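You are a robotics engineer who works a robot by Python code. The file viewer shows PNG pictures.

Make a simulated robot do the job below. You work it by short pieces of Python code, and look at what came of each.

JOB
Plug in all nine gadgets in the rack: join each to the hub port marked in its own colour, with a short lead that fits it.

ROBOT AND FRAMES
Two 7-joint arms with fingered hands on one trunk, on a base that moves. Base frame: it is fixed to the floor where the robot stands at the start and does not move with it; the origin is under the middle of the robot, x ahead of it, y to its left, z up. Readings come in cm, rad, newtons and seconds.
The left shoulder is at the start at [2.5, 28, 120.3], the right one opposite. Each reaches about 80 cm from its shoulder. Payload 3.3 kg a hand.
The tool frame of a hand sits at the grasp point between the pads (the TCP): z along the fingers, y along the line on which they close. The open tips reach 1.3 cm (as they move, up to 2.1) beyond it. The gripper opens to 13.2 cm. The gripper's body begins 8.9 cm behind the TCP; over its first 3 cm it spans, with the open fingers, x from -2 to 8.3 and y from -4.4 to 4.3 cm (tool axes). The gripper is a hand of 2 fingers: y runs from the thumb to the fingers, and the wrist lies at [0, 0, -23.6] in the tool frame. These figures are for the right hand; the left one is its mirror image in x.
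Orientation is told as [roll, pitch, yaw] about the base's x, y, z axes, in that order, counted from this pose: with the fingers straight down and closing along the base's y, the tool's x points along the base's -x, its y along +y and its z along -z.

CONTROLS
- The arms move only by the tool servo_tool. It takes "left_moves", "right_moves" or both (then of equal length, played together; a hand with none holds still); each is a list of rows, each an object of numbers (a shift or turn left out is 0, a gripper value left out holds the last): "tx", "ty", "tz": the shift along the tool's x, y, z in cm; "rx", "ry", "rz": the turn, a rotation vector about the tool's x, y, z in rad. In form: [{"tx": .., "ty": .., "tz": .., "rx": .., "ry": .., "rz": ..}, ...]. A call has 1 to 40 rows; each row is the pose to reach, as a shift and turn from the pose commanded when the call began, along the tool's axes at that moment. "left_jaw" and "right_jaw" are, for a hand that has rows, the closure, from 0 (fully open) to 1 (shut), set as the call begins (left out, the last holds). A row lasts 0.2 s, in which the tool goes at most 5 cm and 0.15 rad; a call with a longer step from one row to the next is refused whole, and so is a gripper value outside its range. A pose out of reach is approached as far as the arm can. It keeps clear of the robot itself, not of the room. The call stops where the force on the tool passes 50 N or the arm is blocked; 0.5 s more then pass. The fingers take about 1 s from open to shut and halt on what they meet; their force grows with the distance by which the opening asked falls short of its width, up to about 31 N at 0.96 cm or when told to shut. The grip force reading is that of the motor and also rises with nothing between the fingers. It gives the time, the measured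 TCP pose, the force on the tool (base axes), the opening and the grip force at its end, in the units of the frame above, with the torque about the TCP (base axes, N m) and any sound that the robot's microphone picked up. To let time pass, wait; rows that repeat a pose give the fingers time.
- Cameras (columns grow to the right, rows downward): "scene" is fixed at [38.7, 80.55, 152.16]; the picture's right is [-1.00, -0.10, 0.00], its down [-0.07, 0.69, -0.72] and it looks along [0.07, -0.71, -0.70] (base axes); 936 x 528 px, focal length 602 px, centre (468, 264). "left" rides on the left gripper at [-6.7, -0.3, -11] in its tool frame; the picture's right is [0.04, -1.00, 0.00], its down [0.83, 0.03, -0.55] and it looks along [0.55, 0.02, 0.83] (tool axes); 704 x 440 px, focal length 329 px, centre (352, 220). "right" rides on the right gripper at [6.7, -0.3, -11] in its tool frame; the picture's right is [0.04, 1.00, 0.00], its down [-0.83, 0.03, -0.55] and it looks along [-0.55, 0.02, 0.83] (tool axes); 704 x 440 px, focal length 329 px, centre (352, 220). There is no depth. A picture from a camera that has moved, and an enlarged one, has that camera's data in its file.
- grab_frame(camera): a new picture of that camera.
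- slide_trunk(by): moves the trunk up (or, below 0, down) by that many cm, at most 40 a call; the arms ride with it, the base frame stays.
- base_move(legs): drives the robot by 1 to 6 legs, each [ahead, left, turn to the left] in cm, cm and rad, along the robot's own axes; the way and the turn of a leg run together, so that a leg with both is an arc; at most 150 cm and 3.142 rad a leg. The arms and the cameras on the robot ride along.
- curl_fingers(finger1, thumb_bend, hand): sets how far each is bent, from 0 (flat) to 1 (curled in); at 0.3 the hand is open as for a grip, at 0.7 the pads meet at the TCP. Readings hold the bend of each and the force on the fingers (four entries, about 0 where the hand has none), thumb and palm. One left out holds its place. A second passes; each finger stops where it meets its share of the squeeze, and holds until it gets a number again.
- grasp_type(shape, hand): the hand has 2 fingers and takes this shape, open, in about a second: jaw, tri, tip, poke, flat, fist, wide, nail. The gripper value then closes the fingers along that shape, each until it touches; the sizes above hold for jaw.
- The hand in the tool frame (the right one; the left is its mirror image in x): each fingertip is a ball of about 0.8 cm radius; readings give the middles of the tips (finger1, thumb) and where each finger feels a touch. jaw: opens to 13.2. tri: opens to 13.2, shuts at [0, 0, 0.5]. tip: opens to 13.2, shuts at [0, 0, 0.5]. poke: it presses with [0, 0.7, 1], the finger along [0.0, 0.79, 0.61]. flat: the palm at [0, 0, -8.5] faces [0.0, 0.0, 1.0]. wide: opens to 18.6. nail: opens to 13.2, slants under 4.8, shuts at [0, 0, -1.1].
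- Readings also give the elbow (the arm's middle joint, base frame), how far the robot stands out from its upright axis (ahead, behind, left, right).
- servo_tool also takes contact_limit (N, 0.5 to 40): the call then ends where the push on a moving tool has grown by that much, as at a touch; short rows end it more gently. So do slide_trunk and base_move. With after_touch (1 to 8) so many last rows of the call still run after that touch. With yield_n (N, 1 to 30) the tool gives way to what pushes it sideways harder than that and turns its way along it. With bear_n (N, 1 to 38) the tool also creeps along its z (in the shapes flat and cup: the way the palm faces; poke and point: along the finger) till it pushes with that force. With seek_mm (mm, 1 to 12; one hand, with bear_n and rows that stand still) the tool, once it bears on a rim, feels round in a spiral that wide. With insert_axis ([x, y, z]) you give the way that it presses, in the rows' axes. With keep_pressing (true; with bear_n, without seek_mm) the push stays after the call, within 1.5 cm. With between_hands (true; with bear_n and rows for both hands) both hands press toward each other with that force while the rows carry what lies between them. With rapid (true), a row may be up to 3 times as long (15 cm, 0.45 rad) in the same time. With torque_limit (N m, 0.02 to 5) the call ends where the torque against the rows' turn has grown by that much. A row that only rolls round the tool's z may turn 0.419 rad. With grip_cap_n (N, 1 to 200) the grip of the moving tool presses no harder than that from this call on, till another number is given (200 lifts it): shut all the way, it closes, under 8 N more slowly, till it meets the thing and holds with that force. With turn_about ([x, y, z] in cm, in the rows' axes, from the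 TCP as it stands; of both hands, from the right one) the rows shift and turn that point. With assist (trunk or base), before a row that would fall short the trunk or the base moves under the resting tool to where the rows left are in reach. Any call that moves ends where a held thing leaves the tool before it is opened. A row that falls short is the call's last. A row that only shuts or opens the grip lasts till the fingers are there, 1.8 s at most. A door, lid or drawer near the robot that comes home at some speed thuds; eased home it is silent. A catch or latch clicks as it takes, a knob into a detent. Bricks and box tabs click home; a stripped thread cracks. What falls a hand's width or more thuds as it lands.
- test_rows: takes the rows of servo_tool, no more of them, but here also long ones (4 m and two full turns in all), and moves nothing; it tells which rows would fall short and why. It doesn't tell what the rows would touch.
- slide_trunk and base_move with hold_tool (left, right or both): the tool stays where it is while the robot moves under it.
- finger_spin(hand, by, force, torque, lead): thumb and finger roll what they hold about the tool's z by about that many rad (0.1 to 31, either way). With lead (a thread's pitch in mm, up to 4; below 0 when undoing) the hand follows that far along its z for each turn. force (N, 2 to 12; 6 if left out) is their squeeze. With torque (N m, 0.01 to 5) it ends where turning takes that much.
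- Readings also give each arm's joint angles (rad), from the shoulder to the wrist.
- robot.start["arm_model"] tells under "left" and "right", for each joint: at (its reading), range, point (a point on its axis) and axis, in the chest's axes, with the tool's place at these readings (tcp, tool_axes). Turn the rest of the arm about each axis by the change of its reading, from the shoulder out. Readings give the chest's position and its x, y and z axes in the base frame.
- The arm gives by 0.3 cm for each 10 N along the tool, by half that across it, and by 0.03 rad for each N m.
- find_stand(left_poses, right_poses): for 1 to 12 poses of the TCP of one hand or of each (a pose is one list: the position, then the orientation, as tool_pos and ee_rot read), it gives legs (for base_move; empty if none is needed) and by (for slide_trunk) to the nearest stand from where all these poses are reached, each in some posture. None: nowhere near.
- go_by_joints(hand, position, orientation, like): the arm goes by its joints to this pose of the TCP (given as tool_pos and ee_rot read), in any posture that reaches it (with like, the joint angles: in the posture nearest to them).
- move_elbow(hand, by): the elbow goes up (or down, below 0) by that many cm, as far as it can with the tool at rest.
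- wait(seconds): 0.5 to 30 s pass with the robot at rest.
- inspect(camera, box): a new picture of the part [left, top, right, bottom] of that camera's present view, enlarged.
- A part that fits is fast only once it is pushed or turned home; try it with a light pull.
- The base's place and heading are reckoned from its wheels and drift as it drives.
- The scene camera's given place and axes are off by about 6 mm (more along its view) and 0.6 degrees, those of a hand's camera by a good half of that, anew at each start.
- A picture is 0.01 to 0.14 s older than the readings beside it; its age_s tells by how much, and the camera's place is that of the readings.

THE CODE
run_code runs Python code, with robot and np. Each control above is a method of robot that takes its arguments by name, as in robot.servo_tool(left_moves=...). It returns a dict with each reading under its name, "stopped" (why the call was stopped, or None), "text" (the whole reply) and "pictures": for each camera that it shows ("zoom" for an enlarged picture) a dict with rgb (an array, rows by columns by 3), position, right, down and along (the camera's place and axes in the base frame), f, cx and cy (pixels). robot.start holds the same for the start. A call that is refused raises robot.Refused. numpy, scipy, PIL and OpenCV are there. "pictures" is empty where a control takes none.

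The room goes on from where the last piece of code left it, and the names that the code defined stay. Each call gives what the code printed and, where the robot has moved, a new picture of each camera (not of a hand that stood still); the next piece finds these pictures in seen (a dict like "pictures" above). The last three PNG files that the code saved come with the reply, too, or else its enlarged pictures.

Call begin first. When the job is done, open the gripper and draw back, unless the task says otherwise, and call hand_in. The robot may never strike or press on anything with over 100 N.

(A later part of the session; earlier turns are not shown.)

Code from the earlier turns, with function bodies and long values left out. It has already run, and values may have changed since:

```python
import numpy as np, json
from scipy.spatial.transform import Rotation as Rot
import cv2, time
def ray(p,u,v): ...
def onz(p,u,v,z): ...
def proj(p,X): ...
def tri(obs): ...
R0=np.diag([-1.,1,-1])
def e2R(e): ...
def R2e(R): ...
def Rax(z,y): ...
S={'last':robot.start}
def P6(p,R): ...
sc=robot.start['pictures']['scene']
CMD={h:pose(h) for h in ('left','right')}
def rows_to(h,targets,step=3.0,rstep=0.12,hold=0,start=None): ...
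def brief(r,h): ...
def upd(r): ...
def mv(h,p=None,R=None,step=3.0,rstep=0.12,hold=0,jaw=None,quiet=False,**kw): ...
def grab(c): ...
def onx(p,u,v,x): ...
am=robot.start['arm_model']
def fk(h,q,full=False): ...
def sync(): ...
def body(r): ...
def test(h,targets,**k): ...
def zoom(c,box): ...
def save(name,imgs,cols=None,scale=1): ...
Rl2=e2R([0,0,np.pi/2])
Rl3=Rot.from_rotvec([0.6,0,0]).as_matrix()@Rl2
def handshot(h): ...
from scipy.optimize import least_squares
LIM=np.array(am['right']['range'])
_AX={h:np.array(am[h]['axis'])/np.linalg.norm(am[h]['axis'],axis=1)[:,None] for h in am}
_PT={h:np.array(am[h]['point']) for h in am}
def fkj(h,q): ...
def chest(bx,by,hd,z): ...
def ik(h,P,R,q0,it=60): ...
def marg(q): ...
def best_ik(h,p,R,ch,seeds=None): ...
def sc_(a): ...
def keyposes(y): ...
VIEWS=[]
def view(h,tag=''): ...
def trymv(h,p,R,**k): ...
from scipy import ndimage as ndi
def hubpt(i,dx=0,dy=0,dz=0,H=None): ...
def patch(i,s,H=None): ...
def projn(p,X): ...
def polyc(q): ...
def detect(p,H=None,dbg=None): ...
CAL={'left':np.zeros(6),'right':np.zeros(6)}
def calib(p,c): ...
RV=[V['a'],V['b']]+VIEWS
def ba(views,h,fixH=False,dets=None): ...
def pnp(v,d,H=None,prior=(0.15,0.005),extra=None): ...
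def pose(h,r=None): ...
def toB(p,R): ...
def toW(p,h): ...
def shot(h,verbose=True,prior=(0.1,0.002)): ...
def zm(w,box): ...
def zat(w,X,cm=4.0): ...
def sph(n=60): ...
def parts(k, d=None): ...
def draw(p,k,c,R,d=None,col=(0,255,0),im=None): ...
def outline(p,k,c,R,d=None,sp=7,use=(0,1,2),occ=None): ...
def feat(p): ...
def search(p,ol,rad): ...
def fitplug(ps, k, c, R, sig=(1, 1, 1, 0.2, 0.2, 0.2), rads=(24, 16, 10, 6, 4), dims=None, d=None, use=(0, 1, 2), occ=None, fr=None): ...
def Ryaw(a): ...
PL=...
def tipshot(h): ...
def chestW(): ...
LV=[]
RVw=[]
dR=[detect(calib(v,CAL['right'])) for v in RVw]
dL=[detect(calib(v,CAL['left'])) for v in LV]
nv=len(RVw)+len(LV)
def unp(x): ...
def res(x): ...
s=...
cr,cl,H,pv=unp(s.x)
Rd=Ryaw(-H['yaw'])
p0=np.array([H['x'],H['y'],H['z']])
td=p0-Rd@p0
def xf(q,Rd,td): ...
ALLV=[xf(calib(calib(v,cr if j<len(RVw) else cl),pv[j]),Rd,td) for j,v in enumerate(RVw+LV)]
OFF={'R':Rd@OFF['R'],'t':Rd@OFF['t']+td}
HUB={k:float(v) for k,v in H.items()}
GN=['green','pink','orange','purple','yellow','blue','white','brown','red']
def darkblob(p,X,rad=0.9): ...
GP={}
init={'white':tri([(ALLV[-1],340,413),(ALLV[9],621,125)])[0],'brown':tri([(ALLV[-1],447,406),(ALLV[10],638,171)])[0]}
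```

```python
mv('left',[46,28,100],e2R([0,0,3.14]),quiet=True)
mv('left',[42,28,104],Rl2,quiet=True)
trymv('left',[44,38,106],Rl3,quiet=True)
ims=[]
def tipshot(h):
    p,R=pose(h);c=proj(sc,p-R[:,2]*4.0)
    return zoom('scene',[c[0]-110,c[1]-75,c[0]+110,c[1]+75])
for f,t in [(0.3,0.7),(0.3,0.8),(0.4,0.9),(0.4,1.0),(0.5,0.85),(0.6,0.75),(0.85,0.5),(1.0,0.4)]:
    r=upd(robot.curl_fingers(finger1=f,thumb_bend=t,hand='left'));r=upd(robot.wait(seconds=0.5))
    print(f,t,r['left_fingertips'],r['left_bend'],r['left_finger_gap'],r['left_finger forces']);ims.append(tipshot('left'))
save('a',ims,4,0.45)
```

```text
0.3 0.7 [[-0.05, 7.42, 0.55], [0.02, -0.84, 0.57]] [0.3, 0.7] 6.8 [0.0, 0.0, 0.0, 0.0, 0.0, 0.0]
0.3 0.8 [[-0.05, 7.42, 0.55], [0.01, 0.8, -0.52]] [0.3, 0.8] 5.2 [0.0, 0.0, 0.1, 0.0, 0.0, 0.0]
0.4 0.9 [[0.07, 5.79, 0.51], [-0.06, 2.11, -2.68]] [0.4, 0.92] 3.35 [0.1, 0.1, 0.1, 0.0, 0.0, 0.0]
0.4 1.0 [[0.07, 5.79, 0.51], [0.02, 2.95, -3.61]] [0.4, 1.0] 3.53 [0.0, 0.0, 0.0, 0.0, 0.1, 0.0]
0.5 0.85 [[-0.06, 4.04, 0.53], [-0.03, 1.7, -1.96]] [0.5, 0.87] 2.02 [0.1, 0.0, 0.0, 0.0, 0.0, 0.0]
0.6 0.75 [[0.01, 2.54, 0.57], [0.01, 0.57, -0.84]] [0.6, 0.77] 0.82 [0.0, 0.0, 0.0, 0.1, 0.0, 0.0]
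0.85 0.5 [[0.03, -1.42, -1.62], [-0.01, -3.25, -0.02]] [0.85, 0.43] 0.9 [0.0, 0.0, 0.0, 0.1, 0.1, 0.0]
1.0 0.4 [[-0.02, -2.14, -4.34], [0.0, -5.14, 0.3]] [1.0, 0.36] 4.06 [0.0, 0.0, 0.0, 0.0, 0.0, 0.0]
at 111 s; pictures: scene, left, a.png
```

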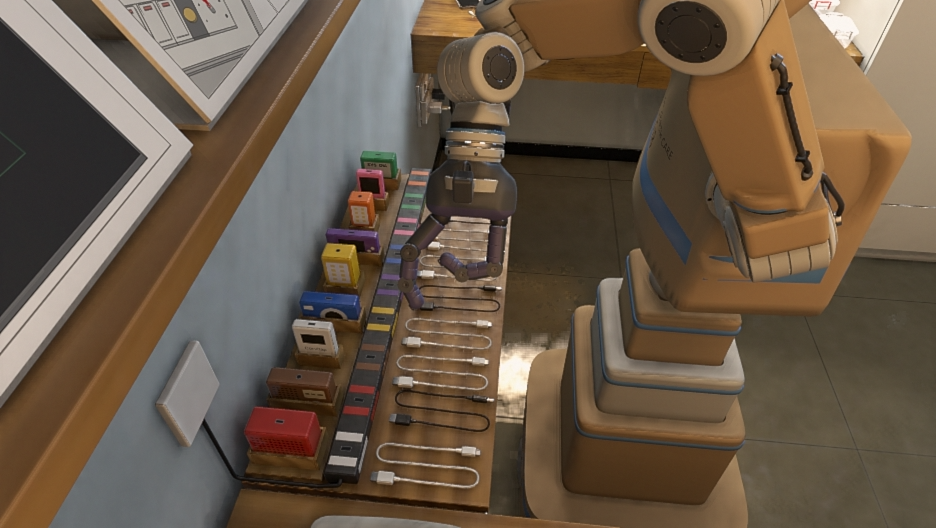

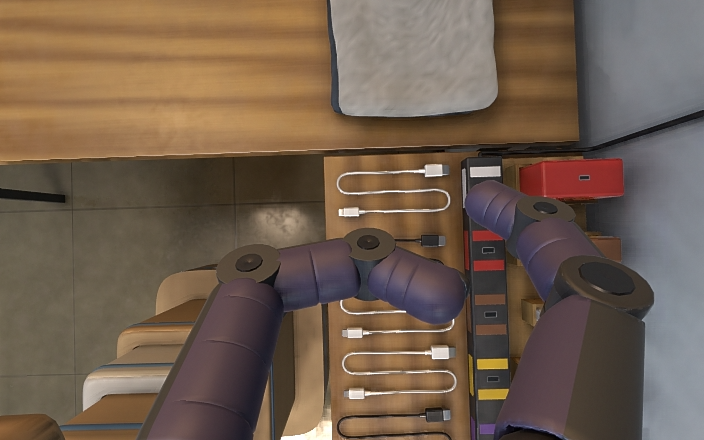

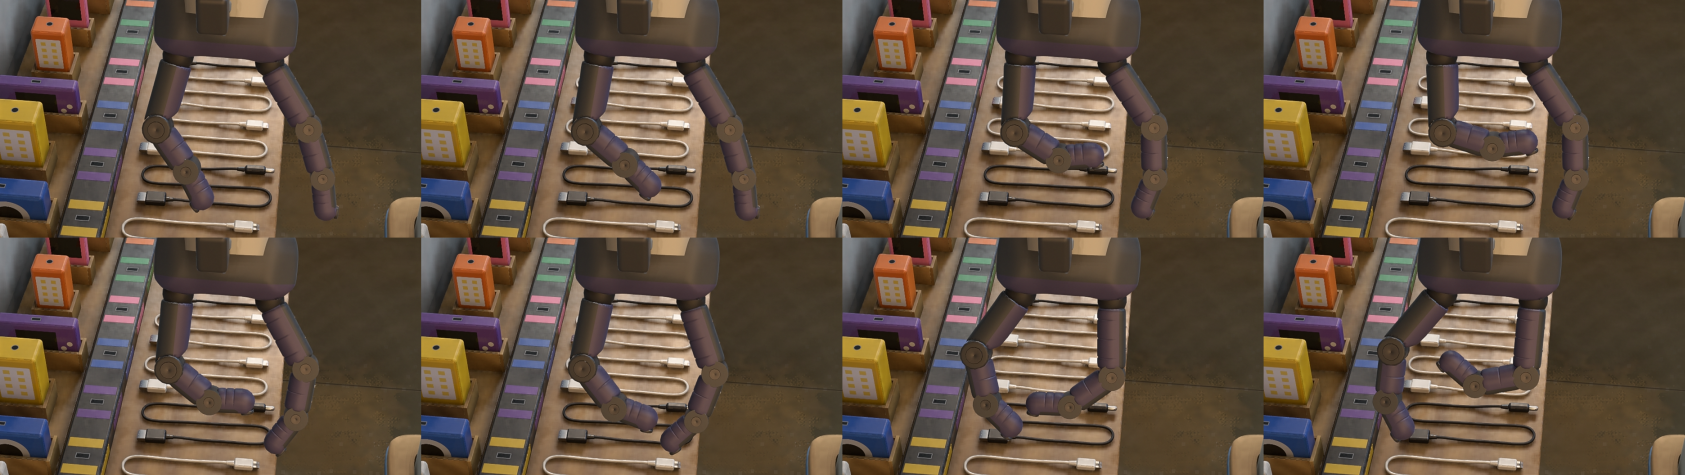

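```python
upd(robot.grasp_type(shape='jaw',hand='left'))
def bfk(h,Q):
    n=len(Q);R=np.tile(np.eye(3),(n,1,1));t=np.zeros((n,3));pts=np.zeros((n,7,3));axs=np.zeros((n,7,3))
    for i in range(7):
        a=_AX[h][i];p=_PT[h][i];pts[:,i]=R@p+t;axs[:,i]=R@a
        th=Q[:,i]-am[h]['at'][i];K=np.array([[0,-a[2],a[1]],[a[2],0,-a[0]],[-a[1],a[0],0]])
        Ri=np.eye(3)+np.sin(th)[:,None,None]*K+(1-np.cos(th))[:,None,None]*(K@K)
        t=np.einsum('nij,nj->ni',R,p-Ri@p)+t;R=R@Ri
    return R@np.array(am[h]['tcp'])+t,R@np.array(am[h]['tool_axes']).T,pts,axs
MID=LIM.mean(1);HALF=(LIM[:,1]-LIM[:,0])/2
def bik(h,P,R,Q,it=40,gain=0.25,last=6):
    Q=Q.copy()
    for k in range(it+1):
        p,Rq,pts,ax=bfk(h,Q)
        e=np.c_[(P-p)/20,Rot.from_matrix(R@Rq.transpose(0,2,1)).as_rotvec()]
        if k==it:break
        J=np.concatenate([np.cross(ax,p[:,None]-pts)/20,ax],2).transpose(0,2,1)
        Jp=J.transpose(0,2,1)@np.linalg.inv(J@J.transpose(0,2,1)+1e-3*np.eye(6))
        g=gain*(np.exp(-(Q-LIM[:,0])/0.25)-np.exp(-(LIM[:,1]-Q)/0.25))*(k<it-last)
        dq=np.einsum('nij,nj->ni',Jp,e)+np.einsum('nij,nj->ni',np.eye(7)-Jp@J,g)
        dq*=np.minimum(1,0.4/(np.abs(dq).max(1)+1e-9))[:,None];Q=np.clip(Q+dq,LIM[:,0],LIM[:,1])
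    return Q,20*(np.linalg.norm(e[:,:3],axis=1)+np.linalg.norm(e[:,3:],axis=1)),pts
def interp(ts,n=10):
    o=[ts[0]]
    for (p0,Ra),(p1,Rb) in zip(ts[:-1],ts[1:]):
        rv=Rot.from_matrix(Ra.T@Rb).as_rotvec();m=max(2,int(np.ceil(max(np.linalg.norm(rv)/0.2,np.linalg.norm(np.array(p1)-p0)/4))))
        o+=[(np.array(p0)+(np.array(p1)-p0)*i/m,Ra@Rot.from_rotvec(rv*i/m).as_matrix()) for i in range(1,m+1)]
    return o
def evalpath(h,path,chs,ns=10):
    cp=np.repeat([c[0] for c in chs],ns,0);C=np.repeat([c[1] for c in chs],ns,0);n=len(cp)
    sd=np.random.default_rng(1).uniform([0,0,-2.4,0.8,-1,-1.5,-2.5],[2.6,1.5,1,2,1,1.5,2.5],(ns,7));Q=np.tile(sd,(len(chs),1))
    m=np.full(n,9.);Q0=None
    for j,(p,R) in enumerate(path):
        P=np.einsum('nji,nj->ni',C,np.array(p)-cp);RR=C.transpose(0,2,1)@R
        Q,err,pts=bik(h,P,RR,Q,it=50 if j==0 else 7,last=6 if j==0 else 3)
        if j==0:Q0=Q.copy()
        mm=np.minimum(Q-LIM[:,0],LIM[:,1]-Q).min(1);W=np.einsum('nij,nkj->nki',C,pts)+cp[:,None]
        bad=(err>0.4)|((W[:,3,2]<90)&(W[:,3,0]>32))|(W[:,4,2]<88)
        for a in (3,4,5): bad|=(pts[:,a,0]<24)&(np.abs(pts[:,a,1])<24)&(pts[:,a,2]<15)
        m=np.minimum(m,np.where(bad,-1,mm))
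    m=m.reshape(len(chs),ns);b=m.argmax(1);ix=np.arange(len(chs))*ns+b
    return m.max(1),Q0[ix],Q[ix]
def paths(lean,al=55,y=0):
    s,c=sc_(al);RI=Rax([0,-lean*s,-c],[-lean,0,0])
    RA=Rax([c,0,-s],[0,1,0]);RC=Rax([-c,0,-s],[0,-1,0])
    return interp([([53,y+2,77],RA),([54,y+2,82],RA),([58,y,84],RI),([59.5,y,80],RI)]),interp([([43,y-3,77],RC),([44,y-3,84],RC),([64,y,92],RI),([67.5,y,85],RI)])
cfg=[(hd,bx,dy,z) for hd,bx in ((0,11),(0.4,6),(0.8,5)) for z in (100,110,120) for dy in (-30,-15,0,15,30,45)]
chs=[chest(bx,dy,hd,z) for hd,bx,dy,z in cfg];t0=time.time()
for lean in (-1,1):
    pa,pc=paths(lean);ma,qa,qa1=evalpath('right',pa,chs,14);mc,qc,qc1=evalpath('right',pc,chs,14)
    print('lean',lean,'cols dy -30..45')
    for i in range(0,len(cfg),6):print(cfg[i][0],cfg[i][3],' '.join(f'{a:5.2f}/{b:5.2f}' for a,b in zip(ma[i:i+6],mc[i:i+6])))
print(time.time()-t0)
```

```text
lean -1 cols dy -30..45
0 100 -1.00/-1.00 -1.00/-1.00 -1.00/ 0.10 -1.00/ 0.03  0.07/-1.00 -1.00/-1.00
0 110 -1.00/-1.00 -1.00/-1.00  0.02/ 0.02  0.29/ 0.00  0.21/-1.00 -1.00/-1.00
0 120 -1.00/-1.00 -1.00/-1.00 -1.00/-1.00  0.21/-1.00 -1.00/-1.00 -1.00/-1.00
0.4 100 -1.00/-1.00 -1.00/ 0.08  0.09/-1.00 -1.00/-1.00 -1.00/-1.00 -1.00/-1.00
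0.4 110 -1.00/-1.00 -1.00/ 0.00  0.21/-1.00  0.09/-1.00 -1.00/-1.00 -1.00/-1.00
0.4 120 -1.00/-1.00 -1.00/-1.00  0.16/-1.00  0.16/-1.00  0.23/-1.00 -1.00/-1.00
0.8 100 -1.00/ 0.04 -1.00/-1.00 -1.00/ 0.15 -1.00/-1.00 -1.00/-1.00 -1.00/-1.00
0.8 110 -1.00/ 0.02  0.08/ 0.00  0.03/ 0.08 -1.00/ 0.09 -1.00/-1.00 -1.00/-1.00
0.8 120 -1.00/-1.00  0.12/ 0.06  0.07/-1.00 -1.00/-1.00  0.06/-1.00 -1.00/-1.00
lean 1 cols dy -30..45
0 100 -1.00/-1.00 -1.00/-1.00 -1.00/-1.00 -1.00/-1.00 -1.00/-1.00 -1.00/-1.00
0 110 -1.00/-1.00 -1.00/-1.00 -1.00/-1.00 -1.00/-1.00 -1.00/-1.00 -1.00/-1.00
0 120 -1.00/-1.00 -1.00/-1.00 -1.00/-1.00 -1.00/-1.00 -1.00/-1.00 -1.00/-1.00
0.4 100 -1.00/-1.00 -1.00/-1.00 -1.00/-1.00 -1.00/-1.00 -1.00/-1.00 -1.00/ 0.16
0.4 110 -1.00/-1.00 -1.00/-1.00 -1.00/-1.00 -1.00/-1.00 -1.00/-1.00  0.07/ 0.20
0.4 120 -1.00/-1.00 -1.00/-1.00 -1.00/-1.00 -1.00/-1.00 -1.00/ 0.00  0.12/ 0.15
0.8 100 -1.00/-1.00 -1.00/-1.00 -1.00/ 0.00 -1.00/-1.00 -1.00/ 0.15  0.02/ 0.36
0.8 110 -1.00/-1.00 -1.00/-1.00 -1.00/-1.00 -1.00/ 0.03 -1.00/ 0.23  0.10/ 0.50
0.8 120 -1.00/-1.00 -1.00/-1.00 -1.00/-1.00 -1.00/ 0.07  0.10/ 0.28  0.12/ 0.04
15.203690528869629
at 112 s; pictures: scene, left
```

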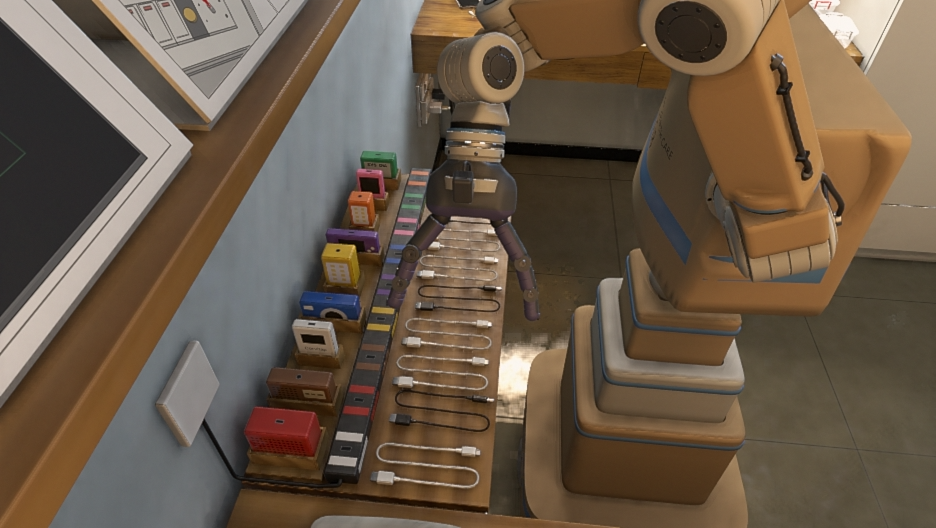

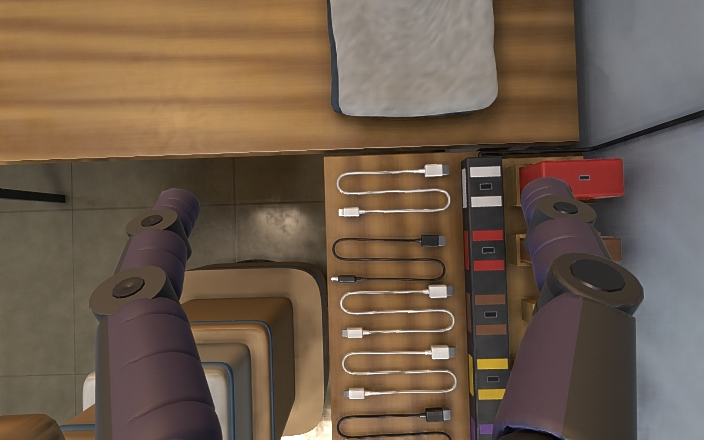

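```python
def RinsLow(lean,al):
    s,c=sc_(al);return Rax([0,-lean*s,-c],[lean,0,0])
def RpickTop(yaw,al):
    s,c=sc_(al);return Ryaw(yaw)@Rax([c,0,-s],[0,-1,0])
def table(pth,cfg,name):
    chs=[chest(bx,dy,hd,z) for hd,bx,dy,z in cfg];m,q0,q1=evalpath('right',interp(pth),chs,14);print(name)
    for i in range(0,len(cfg),18):print(cfg[i][0],' | '.join(' '.join(f'{a:5.2f}' if a>-.5 else '   - ' for a in m[j:j+6]) for j in (i,i+6,i+12)))
    return m,q0,q1
print('cols: trunk 100|110|120, dy -30..45')
for lean in (-1,1):
    RI=RinsLow(lean,32);RA=RpickTop(0,32)
    table([([53,2,77],RA),([54,2,82],RA),([58,0,84],RI),([59.5,0,80],RI)],cfg,f'A lean {lean}')
    for yw in (0,0.8,1.57,2.4,-0.8):
        RA=RpickTop(yw,32)
        table([([47,0,77],RA),([48,0,83],RA),([64,0,92],RI),([67.5,0,85],RI)],cfg,f'C relaid yaw {yw} lean {lean}')
```

```text
cols: trunk 100|110|120, dy -30..45
A lean -1
0    -     -     -     -     -     -  |    -     -     -     -   0.09    -  |    -     -     -     -     -     - 
0.4    -     -     -     -     -     -  |    -     -     -     -     -     -  |    -     -     -     -   0.00    - 
0.8    -     -     -     -     -     -  |  0.10    -     -     -     -     -  |    -     -     -     -     -     - 
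C relaid yaw 0 lean -1
0    -     -     -     -     -     -  |    -     -     -     -     -     -  |    -     -     -     -     -     - 
0.4    -     -     -     -     -     -  |    -     -     -     -     -     -  |    -     -     -     -     -     - 
0.8    -     -     -     -     -     -  |    -     -     -     -     -     -  |    -     -     -     -     -     - 
C relaid yaw 0.8 lean -1
0    -     -     -     -     -     -  |    -     -     -     -     -     -  |    -     -     -     -     -     - 
0.4    -     -     -     -     -     -  |    -     -     -     -     -     -  |    -     -     -     -     -     - 
0.8    -     -     -     -     -     -  |    -     -     -     -     -     -  |  0.27    -     -     -     -     - 
C relaid yaw 1.57 lean -1
0    -     -     -     -     -     -  |    -     -     -     -     -     -  |    -     -     -     -     -     - 
0.4    -     -     -     -     -     -  |    -     -     -     -     -     -  |    -     -     -     -     -     - 
0.8  0.08    -     -     -     -     -  |  0.00    -     -     -     -     -  |    -     -     -     -     -     - 
C relaid yaw 2.4 lean -1
0    -     -   0.03    -     -     -  |    -     -   0.00    -     -     -  |    -     -     -     -     -     - 
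0.4    -   0.01  0.15    -   0.09    -  |    -   0.03  0.26  0.12    -     -  |    -     -   0.23  0.15    -     - 
0.8  0.03  0.34  0.22  0.18  0.13    -  |  0.12  0.45  0.19  0.30  0.26    -  |    -   0.50  0.41  0.11    -     - 
C relaid yaw -0.8 lean -1
0    -     -     -     -     -     -  |    -     -     -     -     -     -  |    -     -     -     -     -     - 
0.4    -     -     -     -     -     -  |    -     -     -     -     -     -  |    -     -     -     -     -     - 
0.8    -     -     -     -     -     -  |    -     -   0.00    -     -     -  |    -     -     -     -     -     - 
A lean 1
0    -     -     -     -     -     -  |    -     -     -     -     -     -  |    -     -     -     -     -   0.04
0.4    -     -     -     -     -     -  |    -     -     -     -     -     -  |    -     -     -     -     -   0.01
0.8    -     -     -     -     -     -  |    -     -     -     -     -     -  |    -     -     -     -     -     - 
C relaid yaw 0 lean 1
0    -     -     -     -     -     -  |    -     -     -     -     -     -  |    -     -     -     -     -     - 
0.4    -     -     -     -     -     -  |    -     -     -     -     -     -  |    -     -     -     -     -     - 
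0.8    -     -     -     -     -     -  |    -     -     -     -     -     -  |    -     -     -     -     -     - 
C relaid yaw 0.8 lean 1
0    -     -     -     -     -     -  |    -     -     -     -     -     -  |    -     -     -     -     -     - 
0.4    -     -     -     -     -     -  |    -     -     -     -     -     -  |    -     -     -     -     -     - 
0.8    -     -     -     -     -     -  |    -     -     -     -     -     -  |    -     -     -     -     -     - 
C relaid yaw 1.57 lean 1
0    -     -     -     -     -     -  |    -     -     -     -     -     -  |    -     -     -     -     -     - 
0.4    -     -     -     -     -     -  |    -     -     -     -     -     -  |    -     -     -     -     -     - 
0.8    -     -     -     -     -     -  |    -     -     -     -   0.15    -  |    -     -     -     -     -     - 
C relaid yaw 2.4 lean 1
0    -     -     -     -     -     -  |    -     -     -     -     -     -  |    -     -     -     -     -     - 
0.4    -     -     -     -     -     -  |    -     -     -     -     -     -  |    -     -     -     -     -     - 
0.8    -     -     -     -     -     -  |    -     -     -     -   0.15    -  |    -     -     -     -     -     - 
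C relaid yaw -0.8 lean 1
0    -     -     -     -     -     -  |    -     -     -     -     -     -  |    -     -     -     -     -     - 
0.4    -     -     -     -     -     -  |    -     -     -     -     -     -  |    -     -     -     -     -   0.00
0.8    -     -     -     -     -     -  |    -     -     -     -     -     -  |    -     -     -     -     -     -
at 112 s; pictures: none, as the robot has not moved
```

```python
mv('left',[42,28,104],Rl2,jaw=0.85,quiet=True)
mv('left',[36,32,106],e2R([0,0,0.6]),quiet=True)
ps=[];Bs=[]
for v in VIEWS:
    p,R=v['tool'];ps.append(R.T@(v['position']-p));Bs.append(R.T@np.column_stack([v['right'],v['down'],v['along']]))
cpos=np.mean(ps,0);cB=Rot.from_matrix(Bs).mean().as_matrix();print(cpos,cB.T)
cpos=np.array([6.71,-0.27,-11.04])
NOM={'right':dict(position=cpos,right=cB[:,0],down=cB[:,1],along=cB[:,2])}
Rz_=np.diag([-1.,1,1]);NOM['left']=dict(position=Rz_@cpos,right=-(Rz_@cB[:,0]),down=Rz_@cB[:,1],along=Rz_@cB[:,2])
def camT(h): return calib(NOM[h],CAL[h])
def truetool(w):
    c=camT(w['hand']);Bt=np.column_stack([c['right'],c['down'],c['along']]);Bw=np.column_stack([w['right'],w['down'],w['along']])
    R=Bw@Bt.T;return w['position']-R@c['position'],R
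ZT=76.15
def RpickLow(yaw,al):
    s,c=sc_(al);return Ryaw(yaw)@Rax([c,0,-s],[0,1,0])
RA=RpickLow(0,55)
s,c=sc_(55);RI=Rax([0,s,-c],[1,0,0])
test('right',[([52,-17.3,83],RA),([52.5,-17.3,77.3],RA),([54,-16,82],RA),([58,-12.3,84],RI),([59.5,-12.3,80],RI)],step=5,rstep=0.2)
```

```text
[  6.716  -0.253 -11.072] [[ 0.04   0.999  0.   ]
 [-0.833  0.034 -0.553]
 [-0.553  0.022  0.833]]
every row is in reach
right fingertips at the last pose, as now bent (base frame): [[61.1, -12.1, 79.6], [57.6, -12.2, 79.6]]
at 116 s; pictures: scene, left
```

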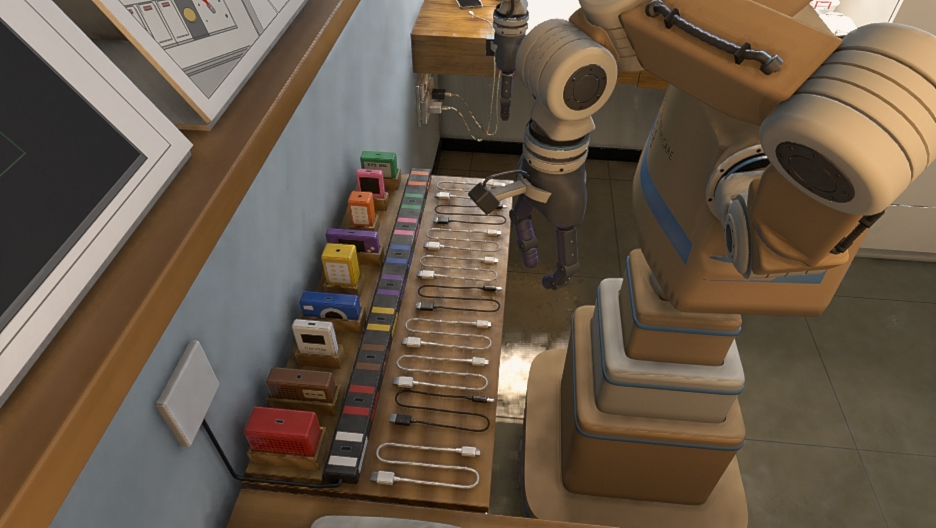

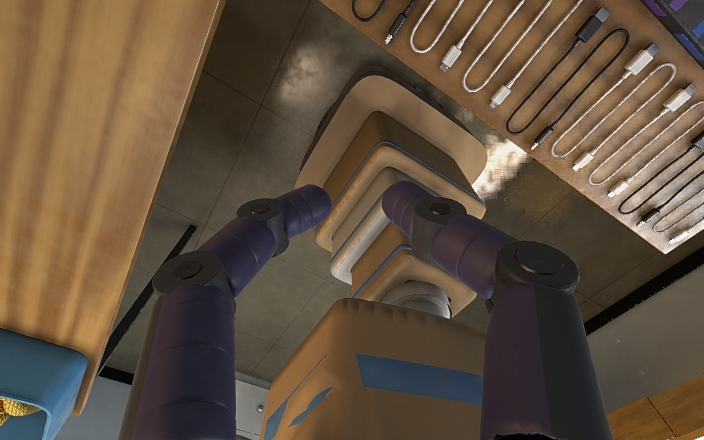

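```python
def locate(h,k,xy,yaw,w=None,rads=(40,30,20,12,7,4),freez=False):
    w=w or shot(h);c=np.array([xy[0],xy[1],ZT+PL[k]['T']/2]);z=zat(w,c,4.5)
    cc,RR,dd,ql=fitplug([z],k,c,Ryaw(yaw),sig=(1,1,0.5 if freez else .01,.005,.005,.3),rads=rads,fr=np.eye(3))
    yw=np.arctan2(RR[1,0],RR[0,0]);print(k,cc,'yaw',round(yw,3),'q',round(ql,2))
    return cc,yw,draw(z,k,cc,RR),z
mv('right',[48,-17.3,84],R0,jaw=0.85)
cA,yA,im1,zA=locate('right','A',[53,-17.3],0)
mv('right',[51.5,cA[1],81],RpickLow(yA,55))
cA2,yA2,im2,zA2=locate('right','A',cA[:2],yA)
print(fitplug([zA,zA2],'A',cA,Ryaw(yA),rads=(8,4))[0])
save('a',[im1,im2])
```

```text
right pos [ 47.91 -17.64  84.05] rot [ 0.001 -0.001  0.004] F [-0.7, -0.1, -0.5] M [0.02, -0.02, 0.02] gap 1.9 gf 0.1 q [ 2.13  0.26 -2.17  1.74 -1.03  0.4   1.44] stop: None
pnp n 6 dx [ 0.051 -0.033  0.041] mrad [ 0.419  0.931 -1.145] rms 0.04
A [ 52.996 -17.482  76.551] yaw 0.041 q 0.85
right pos [ 51.43 -17.65  80.86] rot [-0.002 -0.611  0.047] F [0.3, -0.1, 0.4] M [0.01, 0.02, 0.0] gap 1.9 gf 0.1 q [ 2.    0.27 -2.22  2.16 -1.04 -0.58  1.76] stop: None
pnp n 4 dx [-0.024 -0.013 -0.005] mrad [0.017 1.211 0.376] rms 0.74
A [ 53.134 -17.49   76.551] yaw -0.038 q 0.85
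[ 52.883 -17.501  76.66 ]
at 119 s; pictures: scene, right, a.png
```

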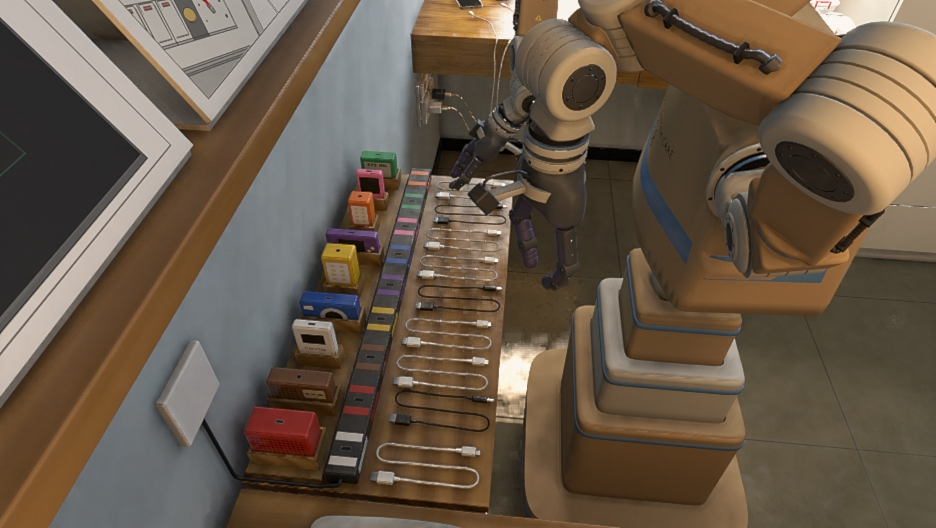

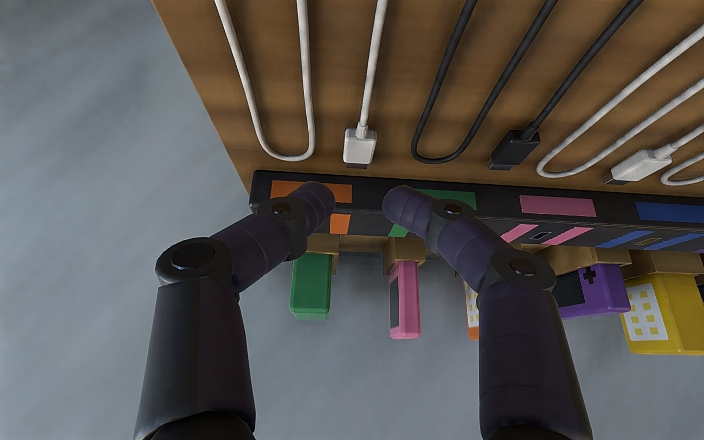

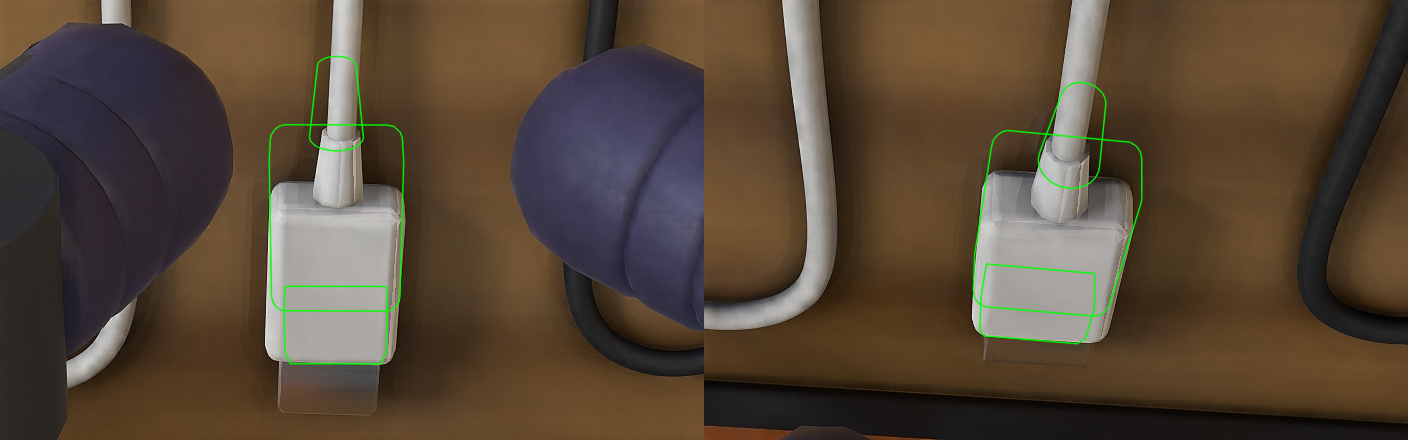

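```python
def coarse(p,k,c,Rs,rng_px=130,st=4,occ=None,use=(0,1,2)):
    F=cv2.GaussianBlur(feat(p),(0,0),2.0);gx=cv2.Sobel(F,cv2.CV_32F,1,0,ksize=3)/8;gy=cv2.Sobel(F,cv2.CV_32F,0,1,ksize=3)/8
    Hh,W=F.shape[:2];s=np.arange(-rng_px,rng_px+1,st);dx,dy=[a.ravel() for a in np.meshgrid(s,s)];best=(-1,)
    for R in Rs:
        ol=outline(p,k,c,R,sp=10,use=use)
        if not ol:continue
        uv=np.array([o[4] for o in ol]).astype(int);n=np.array([o[5] for o in ol]).astype(np.float32)
        X=(uv[:,0][None]+dx[:,None]);Y=(uv[:,1][None]+dy[:,None]);ok=(X>=0)&(X<W)&(Y>=0)&(Y<Hh);X=X.clip(0,W-1);Y=Y.clip(0,Hh-1)
        gn=np.linalg.norm(gx[Y,X]*n[None,:,:1]+gy[Y,X]*n[None,:,1:],axis=2);gt=np.linalg.norm(-gx[Y,X]*n[None,:,1:]+gy[Y,X]*n[None,:,:1],axis=2)
        g=np.clip(gn-1.5*gt,0,0.05)*ok
        if occ is not None: g=np.where(occ[Y,X],0.02,g)
        scv=g.mean(1);j=scv.argmax()
        if scv[j]>best[0]:best=(scv[j],R,dx[j],dy[j])
    uv=proj(p,c)+np.array(best[2:]);return uv,best[1],best[0]
def fingermask(p):
    im=cv2.GaussianBlur(p['rgb'].astype(np.float32),(0,0),2);m=(im[...,2]>im[...,1]*1.12+3)&(im[...,0]>im[...,1]*0.93)
    m=ndi.binary_opening(m,iterations=4);return ndi.binary_dilation(ndi.binary_fill_holes(m),iterations=6)
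def fitflat(z,k,c,yaw,yr=0.2,freez=False):
    occ=fingermask(z)
    for it in range(2):
        uv,R,s_=coarse(z,k,c,[Ryaw(yaw+a) for a in (np.arange(-yr,yr+.01,0.1) if it==0 else (-.05,0,.05))],130 if it==0 else 24,4 if it==0 else 2,occ=occ)
        c=onz(z,*uv,c[2]);yaw=np.arctan2(R[1,0],R[0,0])
    cc,RR,dd,ql=fitplug([z],k,c,R,sig=(1,1,0.5 if freez else .01,.005,.005,.3),rads=(10,6,4),fr=np.eye(3),occ=[occ])
    yw=np.arctan2(RR[1,0],RR[0,0]);print(k,cc,'yaw',round(yw,3),'q',round(ql,2),'score',round(float(s_),3))
    return cc,yw,draw(z,k,cc,RR)
def locate(h,k,xy,yaw,w=None,yr=0.2,cm=4.5):
    w=w or shot(h);c=np.array([xy[0],xy[1],ZT+PL[k]['T']/2]);z=zat(w,c,cm)
    return (*fitflat(z,k,c,yaw,yr),z)
t0=time.time()
cA,yA,im1=fitflat(zA,'A',cA,0);cA2,yA2,im2=fitflat(zA2,'A',cA2,0);print(time.time()-t0)
o=fitplug([zA,zA2],'A',cA,Ryaw(yA),rads=(8,4));print(o[0],Rot.from_matrix(o[1]).as_euler('xyz'),o[3])
save('a',[im1,im2])
```

```text
A [ 53.765 -17.478  76.553] yaw -0.0 q 1.0 score 0.044
A [ 53.722 -17.491  76.553] yaw -0.003 q 0.98 score 0.044
4.592418909072876
[ 53.748 -17.486  76.556] [-0.066  0.002 -0.003] 0.9095477386934674
at 119 s; pictures: a.png
```

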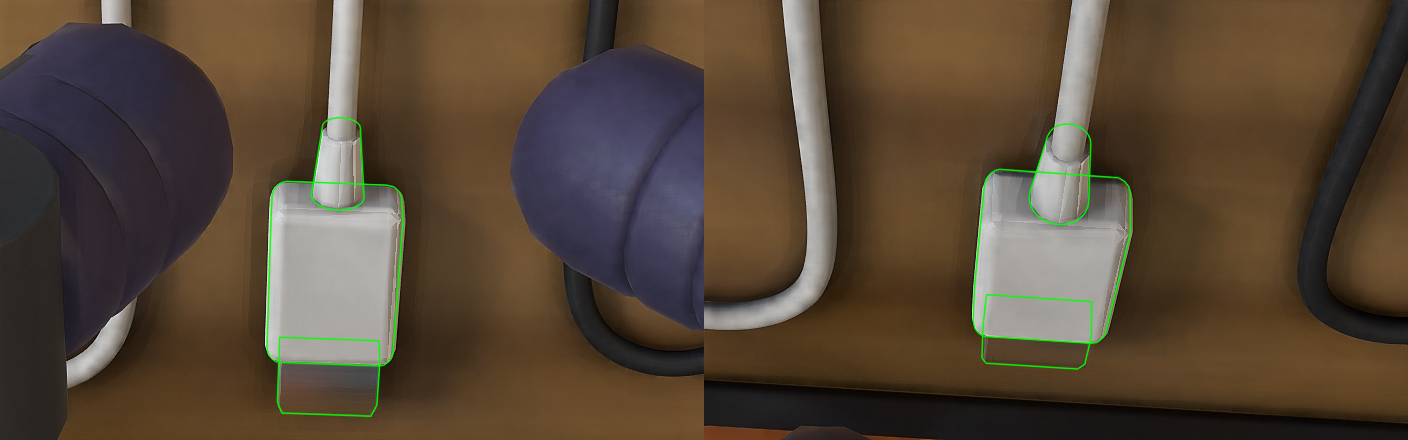

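```python
cA=np.array([53.75,-17.485,76.555]);RA=RpickLow(0,55)
ball=np.array([cA[0]-0.2,cA[1],ZT+0.8])
mv('right',ball-0.5*RA[:,2]+[0,0,1.0],RA,hold=2)
w=shot('right');pt,Rt=truetool(w);print('true-cmd',pt-CMD['right'][0],Rot.from_matrix(Rt@RA.T).as_rotvec(),'read-cmd',pose('right')[0]-CMD['right'][0]);print(S['last']['right_fingertips'])
z=zat(w,cA+[0,0,0.5],5)
def drawball(p,c,r=0.8,im=None,col=(255,255,0)):
    im=p['rgb'].copy() if im is None else im
    q=projn(p,c+r*sph(300))-.5;h=cv2.convexHull(q.astype(np.float32))[:,0];cv2.polylines(im,[(h*16).astype(np.int32)],True,col,1,cv2.LINE_AA,4);return im
im=draw(z,'A',cA,np.eye(3))
for t in S['last']['right_fingertips']: drawball(z,pt+Rt@np.array(t),im=im)
save('a',[im])
```

```text
right pos [ 53.11 -17.73  78.27] rot [-0.005 -0.606  0.009] F [0.0, 0.1, 0.3] M [0.0, -0.02, 0.01] gap 1.9 gf 0.1 q [ 1.87  0.28 -2.18  2.02 -1.05 -0.62  1.68] stop: None
pnp n 3 dx [ 0.032 -0.021  0.099] mrad [ 0.209 -0.084  1.933] rms 0.04
true-cmd [-0.089 -0.265 -0.104] [-0.004  0.004  0.002] read-cmd [-0.151 -0.238 -0.09 ]
[[0.1, 1.74, 0.46], [-0.09, -1.82, 0.49]]
at 120 s; pictures: scene, right, a.png
```

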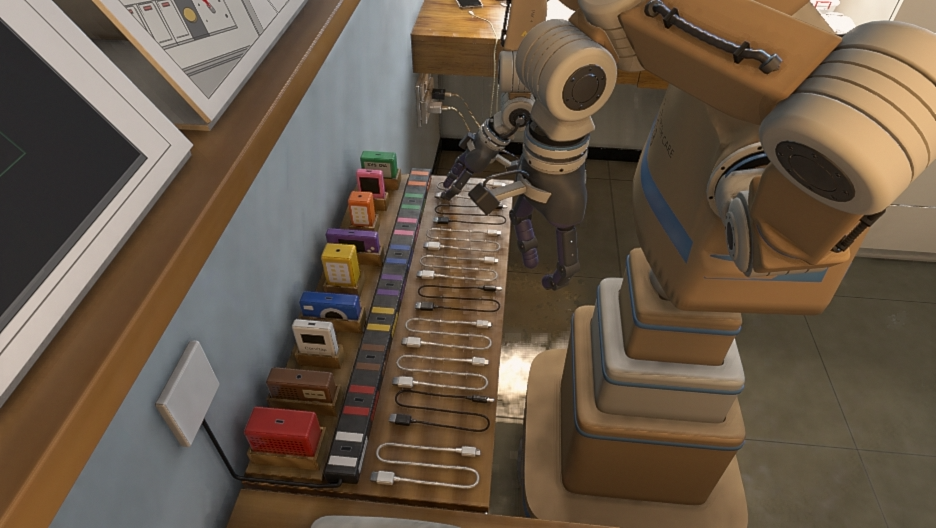

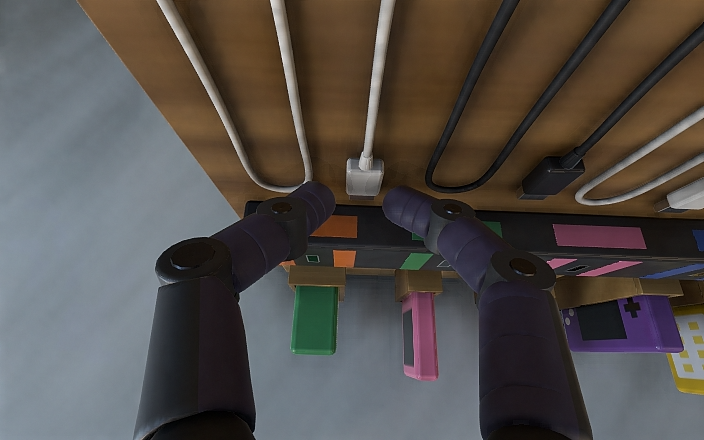

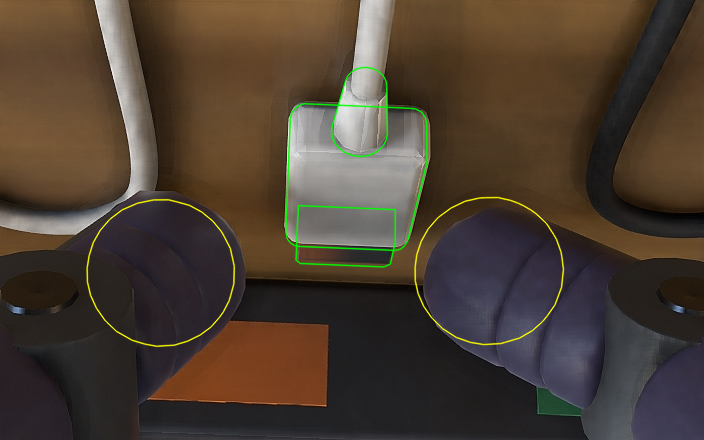

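```python
NOM['right']['position']=NOM['right']['position']+np.array([0,-0.06,0])
def rebase(w):
    h=w['hand'];pt,Rt=truetool(w);print('rebase',pt-CMD[h][0],Rot.from_matrix(Rt@CMD[h][1].T).as_rotvec());CMD[h]=(pt,Rt)
rebase(w)
tgt=ball-0.5*RA[:,2]
mv('right',tgt+[0,0,0.6],RA,hold=1)
r=mv('right',tgt+[0,0,-0.4],RA,step=0.1,contact_limit=3)
print(r['text'][-700:]);print(r['right_finger forces'],r['right_fingertips'])
w=shot('right');pt,Rt=truetool(w);print('ball',pt+0.5*Rt[:,2])
z=zat(w,cA+[0,0,0.3],4);im=draw(z,'A',cA,np.eye(3))
for t in S['last']['right_fingertips']: drawball(z,pt+Rt@np.array(t),im=im)
save('a',[im])
```

```text
rebase [-0.089 -0.205 -0.104] [-0.004  0.004  0.002]
right pos [ 53.34 -17.54  78.05] rot [ 0.006 -0.617 -0.002] F [1.1, 0.3, 0.2] M [-0.02, 0.03, -0.03] gap 1.9 gf 0.1 q [ 1.86  0.28 -2.19  2.02 -1.04 -0.64  1.68] stop: None
!! stopped in row 8 (right hand): the force on the tool changed by as much as was asked; the commanded pose now lies on the row's line, as far along as the tool got  left (down, up): [-38.8, 37.3]
robot x, y, heading: [7.02, -0.05, 0.001]
stands out: [48.0, 28.3, 52.0, 40.2]
chest position: [8.46, -0.0, 110.58]
chest axes: [[0.9982, 0.0006, -0.0605], [-0.0006, 1.0, -0.0007], [0.0605, 0.0008, 0.9982]]
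stopped in row 8 (right hand): the force on the tool changed by as much as was asked; the commanded pose now lies on the row's line, as far along as the tool got
right pos [ 53.27 -17.58  77.52] rot [ 0.004 -0.616  0.   ] F [-0.1, -0.1, 1.9] M [-0.02, -0.01, 0.01] gap 1.93 gf 0.1 q [ 1.85  0.28 -2.19  2.01 -1.03 -0.65  1.67] stop: stopped in row 8 (right hand): the force on the tool changed by as much as was asked; the commanded pose now lies on the row's line, as far along as the tool got
0, 0.0, 1.8, 0.0]
right_fingertips: [[0.1, 1.74, 0.46], [0.03, -1.89, 0.48]]
right_touch: [-, [0.58, -2.05, 1.37]]
right_joint angles: [1.847, 0.278, -2.19, 2.009, -1.033, -0.649, 1.674]
right_elbow: [38.33, -33.5, 115.04]
right joints allow a turn about the tool's z of: [1.396, -4.712]
trunk travel left (down, up): [-38.8, 37.3]
robot x, y, heading: [7.02, -0.05, 0.001]
stands out: [48.0, 28.3, 52.0, 40.2]
chest position: [8.46, -0.0, 110.58]
chest axes: [[0.9982, 0.0006, -0.0605], [-0.0006, 1.0, -0.0007], [0.0605, 0.0008, 0.9982]]
stopped in row 8 (right hand): the force on the tool changed by as much as was asked; the commanded pose now lies on the row's line, as far along as the tool got
[0.0, 0.1, 0.0, 0.0, 1.8, 0.0] [[0.1, 1.74, 0.46], [0.03, -1.89, 0.48]]
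pnp n 3 dx [-0.023 -0.017  0.068] mrad [ 0.161 -0.315  1.731] rms 0.06
ball [ 53.552 -17.405  77.094]
at 123 s; pictures: scene, right, a.png
```

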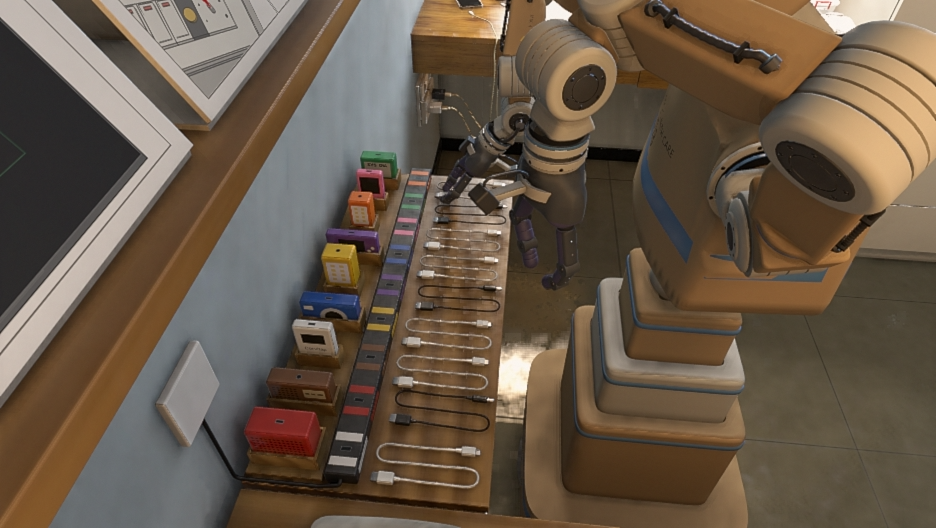

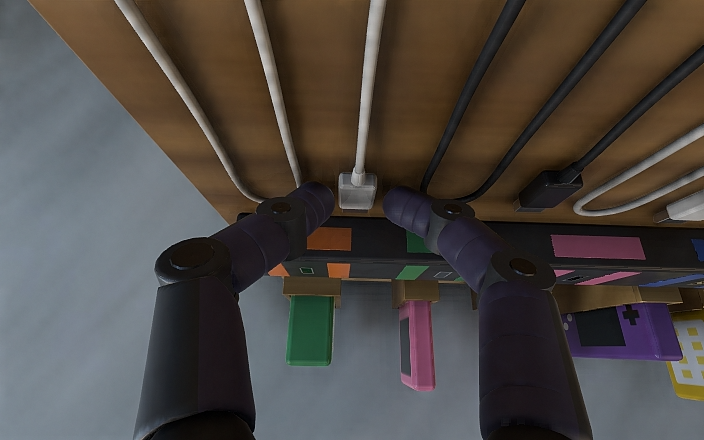

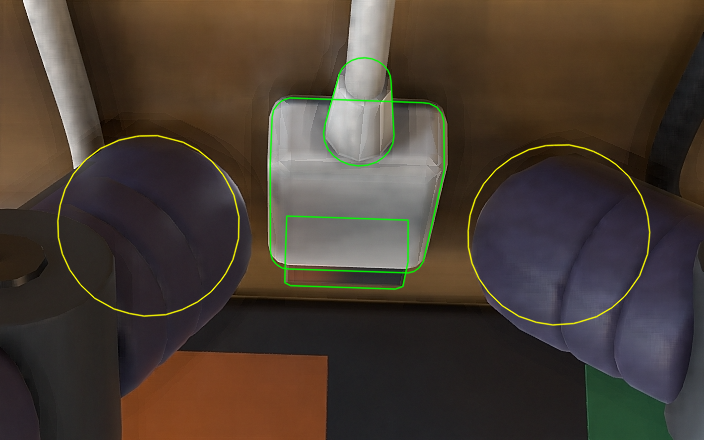

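```python
def mv(h,p=None,R=None,step=3.0,rstep=0.12,hold=0,jaw=None,quiet=False,**kw):
    p=CMD[h][0] if p is None else np.array(p,float); R=CMD[h][1] if R is None else R
    rows=rows_to(h,[(p,R)],step,rstep,hold)
    a={h+'_moves':rows}
    if jaw is not None:a[h+'_jaw']=float(jaw)
    r=upd(robot.servo_tool(**a,**kw))
    pm,Rm=pose(h)
    if r['stopped'] or np.linalg.norm(pm-p)>0.6 or 'bear_n' in kw or 'out of reach' in r['text']:
        CMD[h]=(pm,Rm); print('!!',[l for l in r['text'].split('\n') if ':' not in l[:26] or 'stopped' in l or 'reach' in l])
    else: CMD[h]=(p,R)
    if not quiet: brief(r,h)
    return r
def brief(r,h):
    p,R=pose(h,r)
    print(h[0],p.round(2),R2e(R).round(3),'F',r[h+'_wrist_force'],'M',r[h+'_moment'],'gap',r[h+'_finger_gap'],'gf',r[h+'_gripper_force'],'q',np.round(r[h+'_joint angles'],2))
def fing(h):
    r=S['last'];print('  tips',r[h+'_fingertips'],'ff',r[h+'_finger forces'],'touch',r.get(h+'_touch'),'bend',r[h+'_bend'])
r=mv('right',jaw=1.0,hold=6,grip_cap_n=8);fing('right')
w=shot('right');z=zat(w,cA+[0,0,0.3],4);save('a',[draw(z,'A',cA,np.eye(3))])
```

```text
r [ 53.27 -17.56  77.51] [ 0.006 -0.616 -0.003] F [0.5, 0.1, 0.8] M [0.01, 0.0, -0.02] gap 1.21 gf 3.5 q [ 1.84  0.28 -2.19  2.01 -1.03 -0.65  1.67]
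  tips [[-0.08, 1.32, 0.53], [-0.03, -1.37, 0.41]] ff [3.0, 0.0, 0.0, 0.0, 3.0, 0.1] touch [[0.19, 0.69, 0.75], [0.27, -0.82, 0.69]] bend [0.67, 0.66]
pnp n 3 dx [-0.002 -0.013  0.081] mrad [ 0.166 -1.21   2.078] rms 0.09
at 125 s; pictures: scene, right, a.png
```

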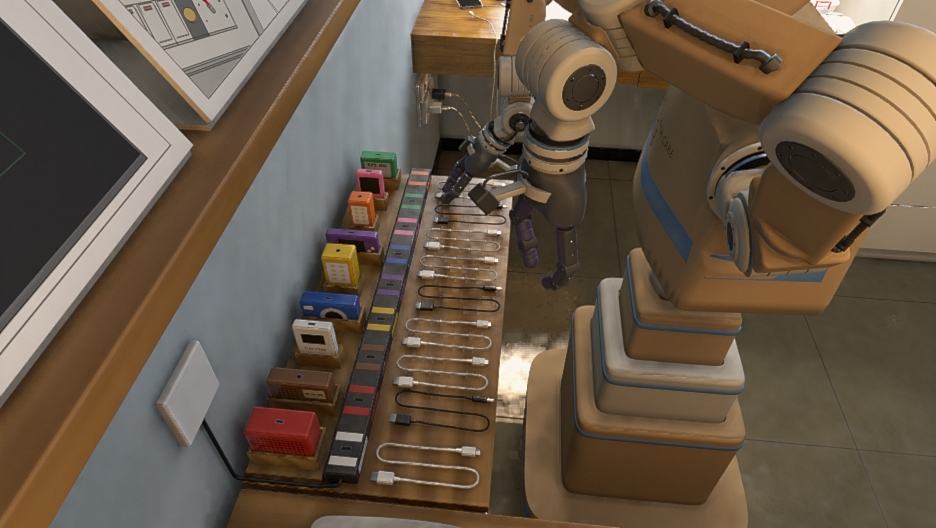

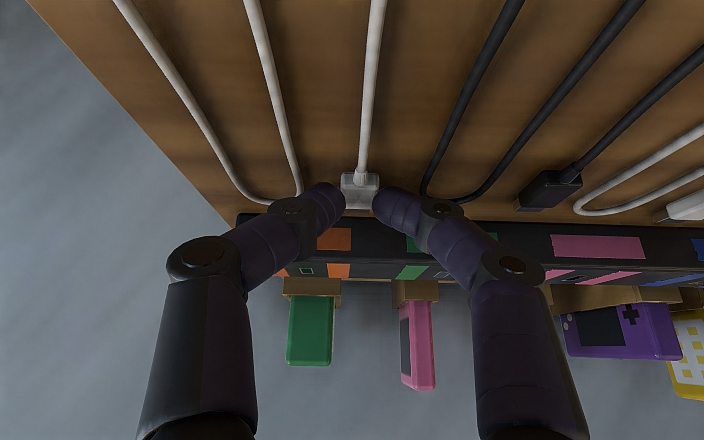

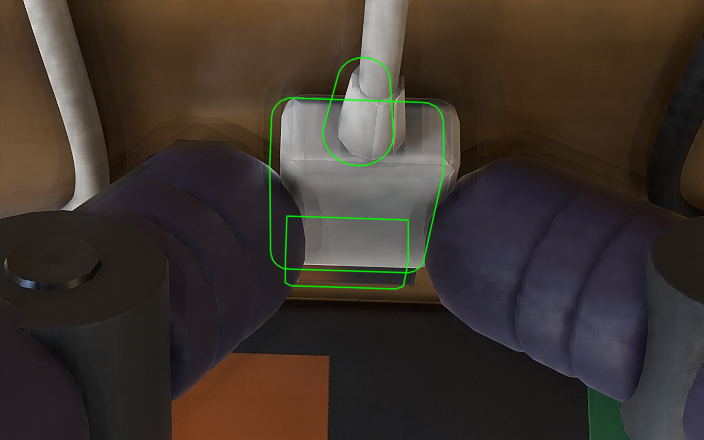

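```python
r=upd(robot.wait(seconds=1.5));brief(r,'right');fing('right');print(r['text'][-300:])
r=mv('right',CMD['right'][0]+[0,0,1.0],step=0.3,hold=3);fing('right')
w=shot('right');z=zat(w,cA+[0,0,1.0],4);save('a',[z,zoom('scene',[400,160,500,220])])
```

```text
r [ 53.27 -17.56  77.51] [ 0.006 -0.616 -0.003] F [-0.1, 0.4, 0.9] M [0.04, -0.04, 0.01] gap 1.21 gf 3.4 q [ 1.84  0.28 -2.19  2.01 -1.03 -0.65  1.67]
  tips [[-0.08, 1.32, 0.53], [-0.03, -1.37, 0.41]] ff [3.2, 0.0, 0.0, 0.0, 2.9, 0.0] touch [[0.25, 0.72, 0.69], [0.21, -0.77, 0.68]] bend [0.67, 0.66]
0.649, 1.672]
right_elbow: [38.33, -33.5, 115.04]
trunk travel left (down, up): [-38.8, 37.3]
robot x, y, heading: [7.02, -0.05, 0.001]
stands out: [48.0, 28.3, 52.0, 40.3]
chest position: [8.46, -0.0, 110.58]
chest axes: [[0.9982, 0.0006, -0.0606], [-0.0006, 1.0, -0.0008], [0.0606, 0.0008, 0.9982]]
!! ["right joints allow a turn about the tool's z of: [1.396, -4.712]", 'trunk travel left (down, up): [-38.8, 37.3]', 'stopped in row 5 (right hand): the held thing left the tool; the commanded pose is now the measured one']
r [ 53.29 -17.4   78.28] [ 0.007 -0.616 -0.002] F [-0.4, 0.6, 3.5] M [0.03, 0.02, 0.02] gap 0.01 gf 2.3 q [ 1.86  0.28 -2.18  2.02 -1.05 -0.64  1.68]
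  tips [[-0.04, 0.6, 0.48], [0.02, -0.82, 0.57]] ff [3.9, 0.0, 0.0, 0.1, 0.0, 0.1] touch [[0.41, 0.39, 1.35], None] bend [0.71, 0.7]
pnp n 3 dx [0.175 0.09  0.391] mrad [-0.493 -1.015  6.434] rms 1.06
at 128 s; pictures: scene, right, a.png
```

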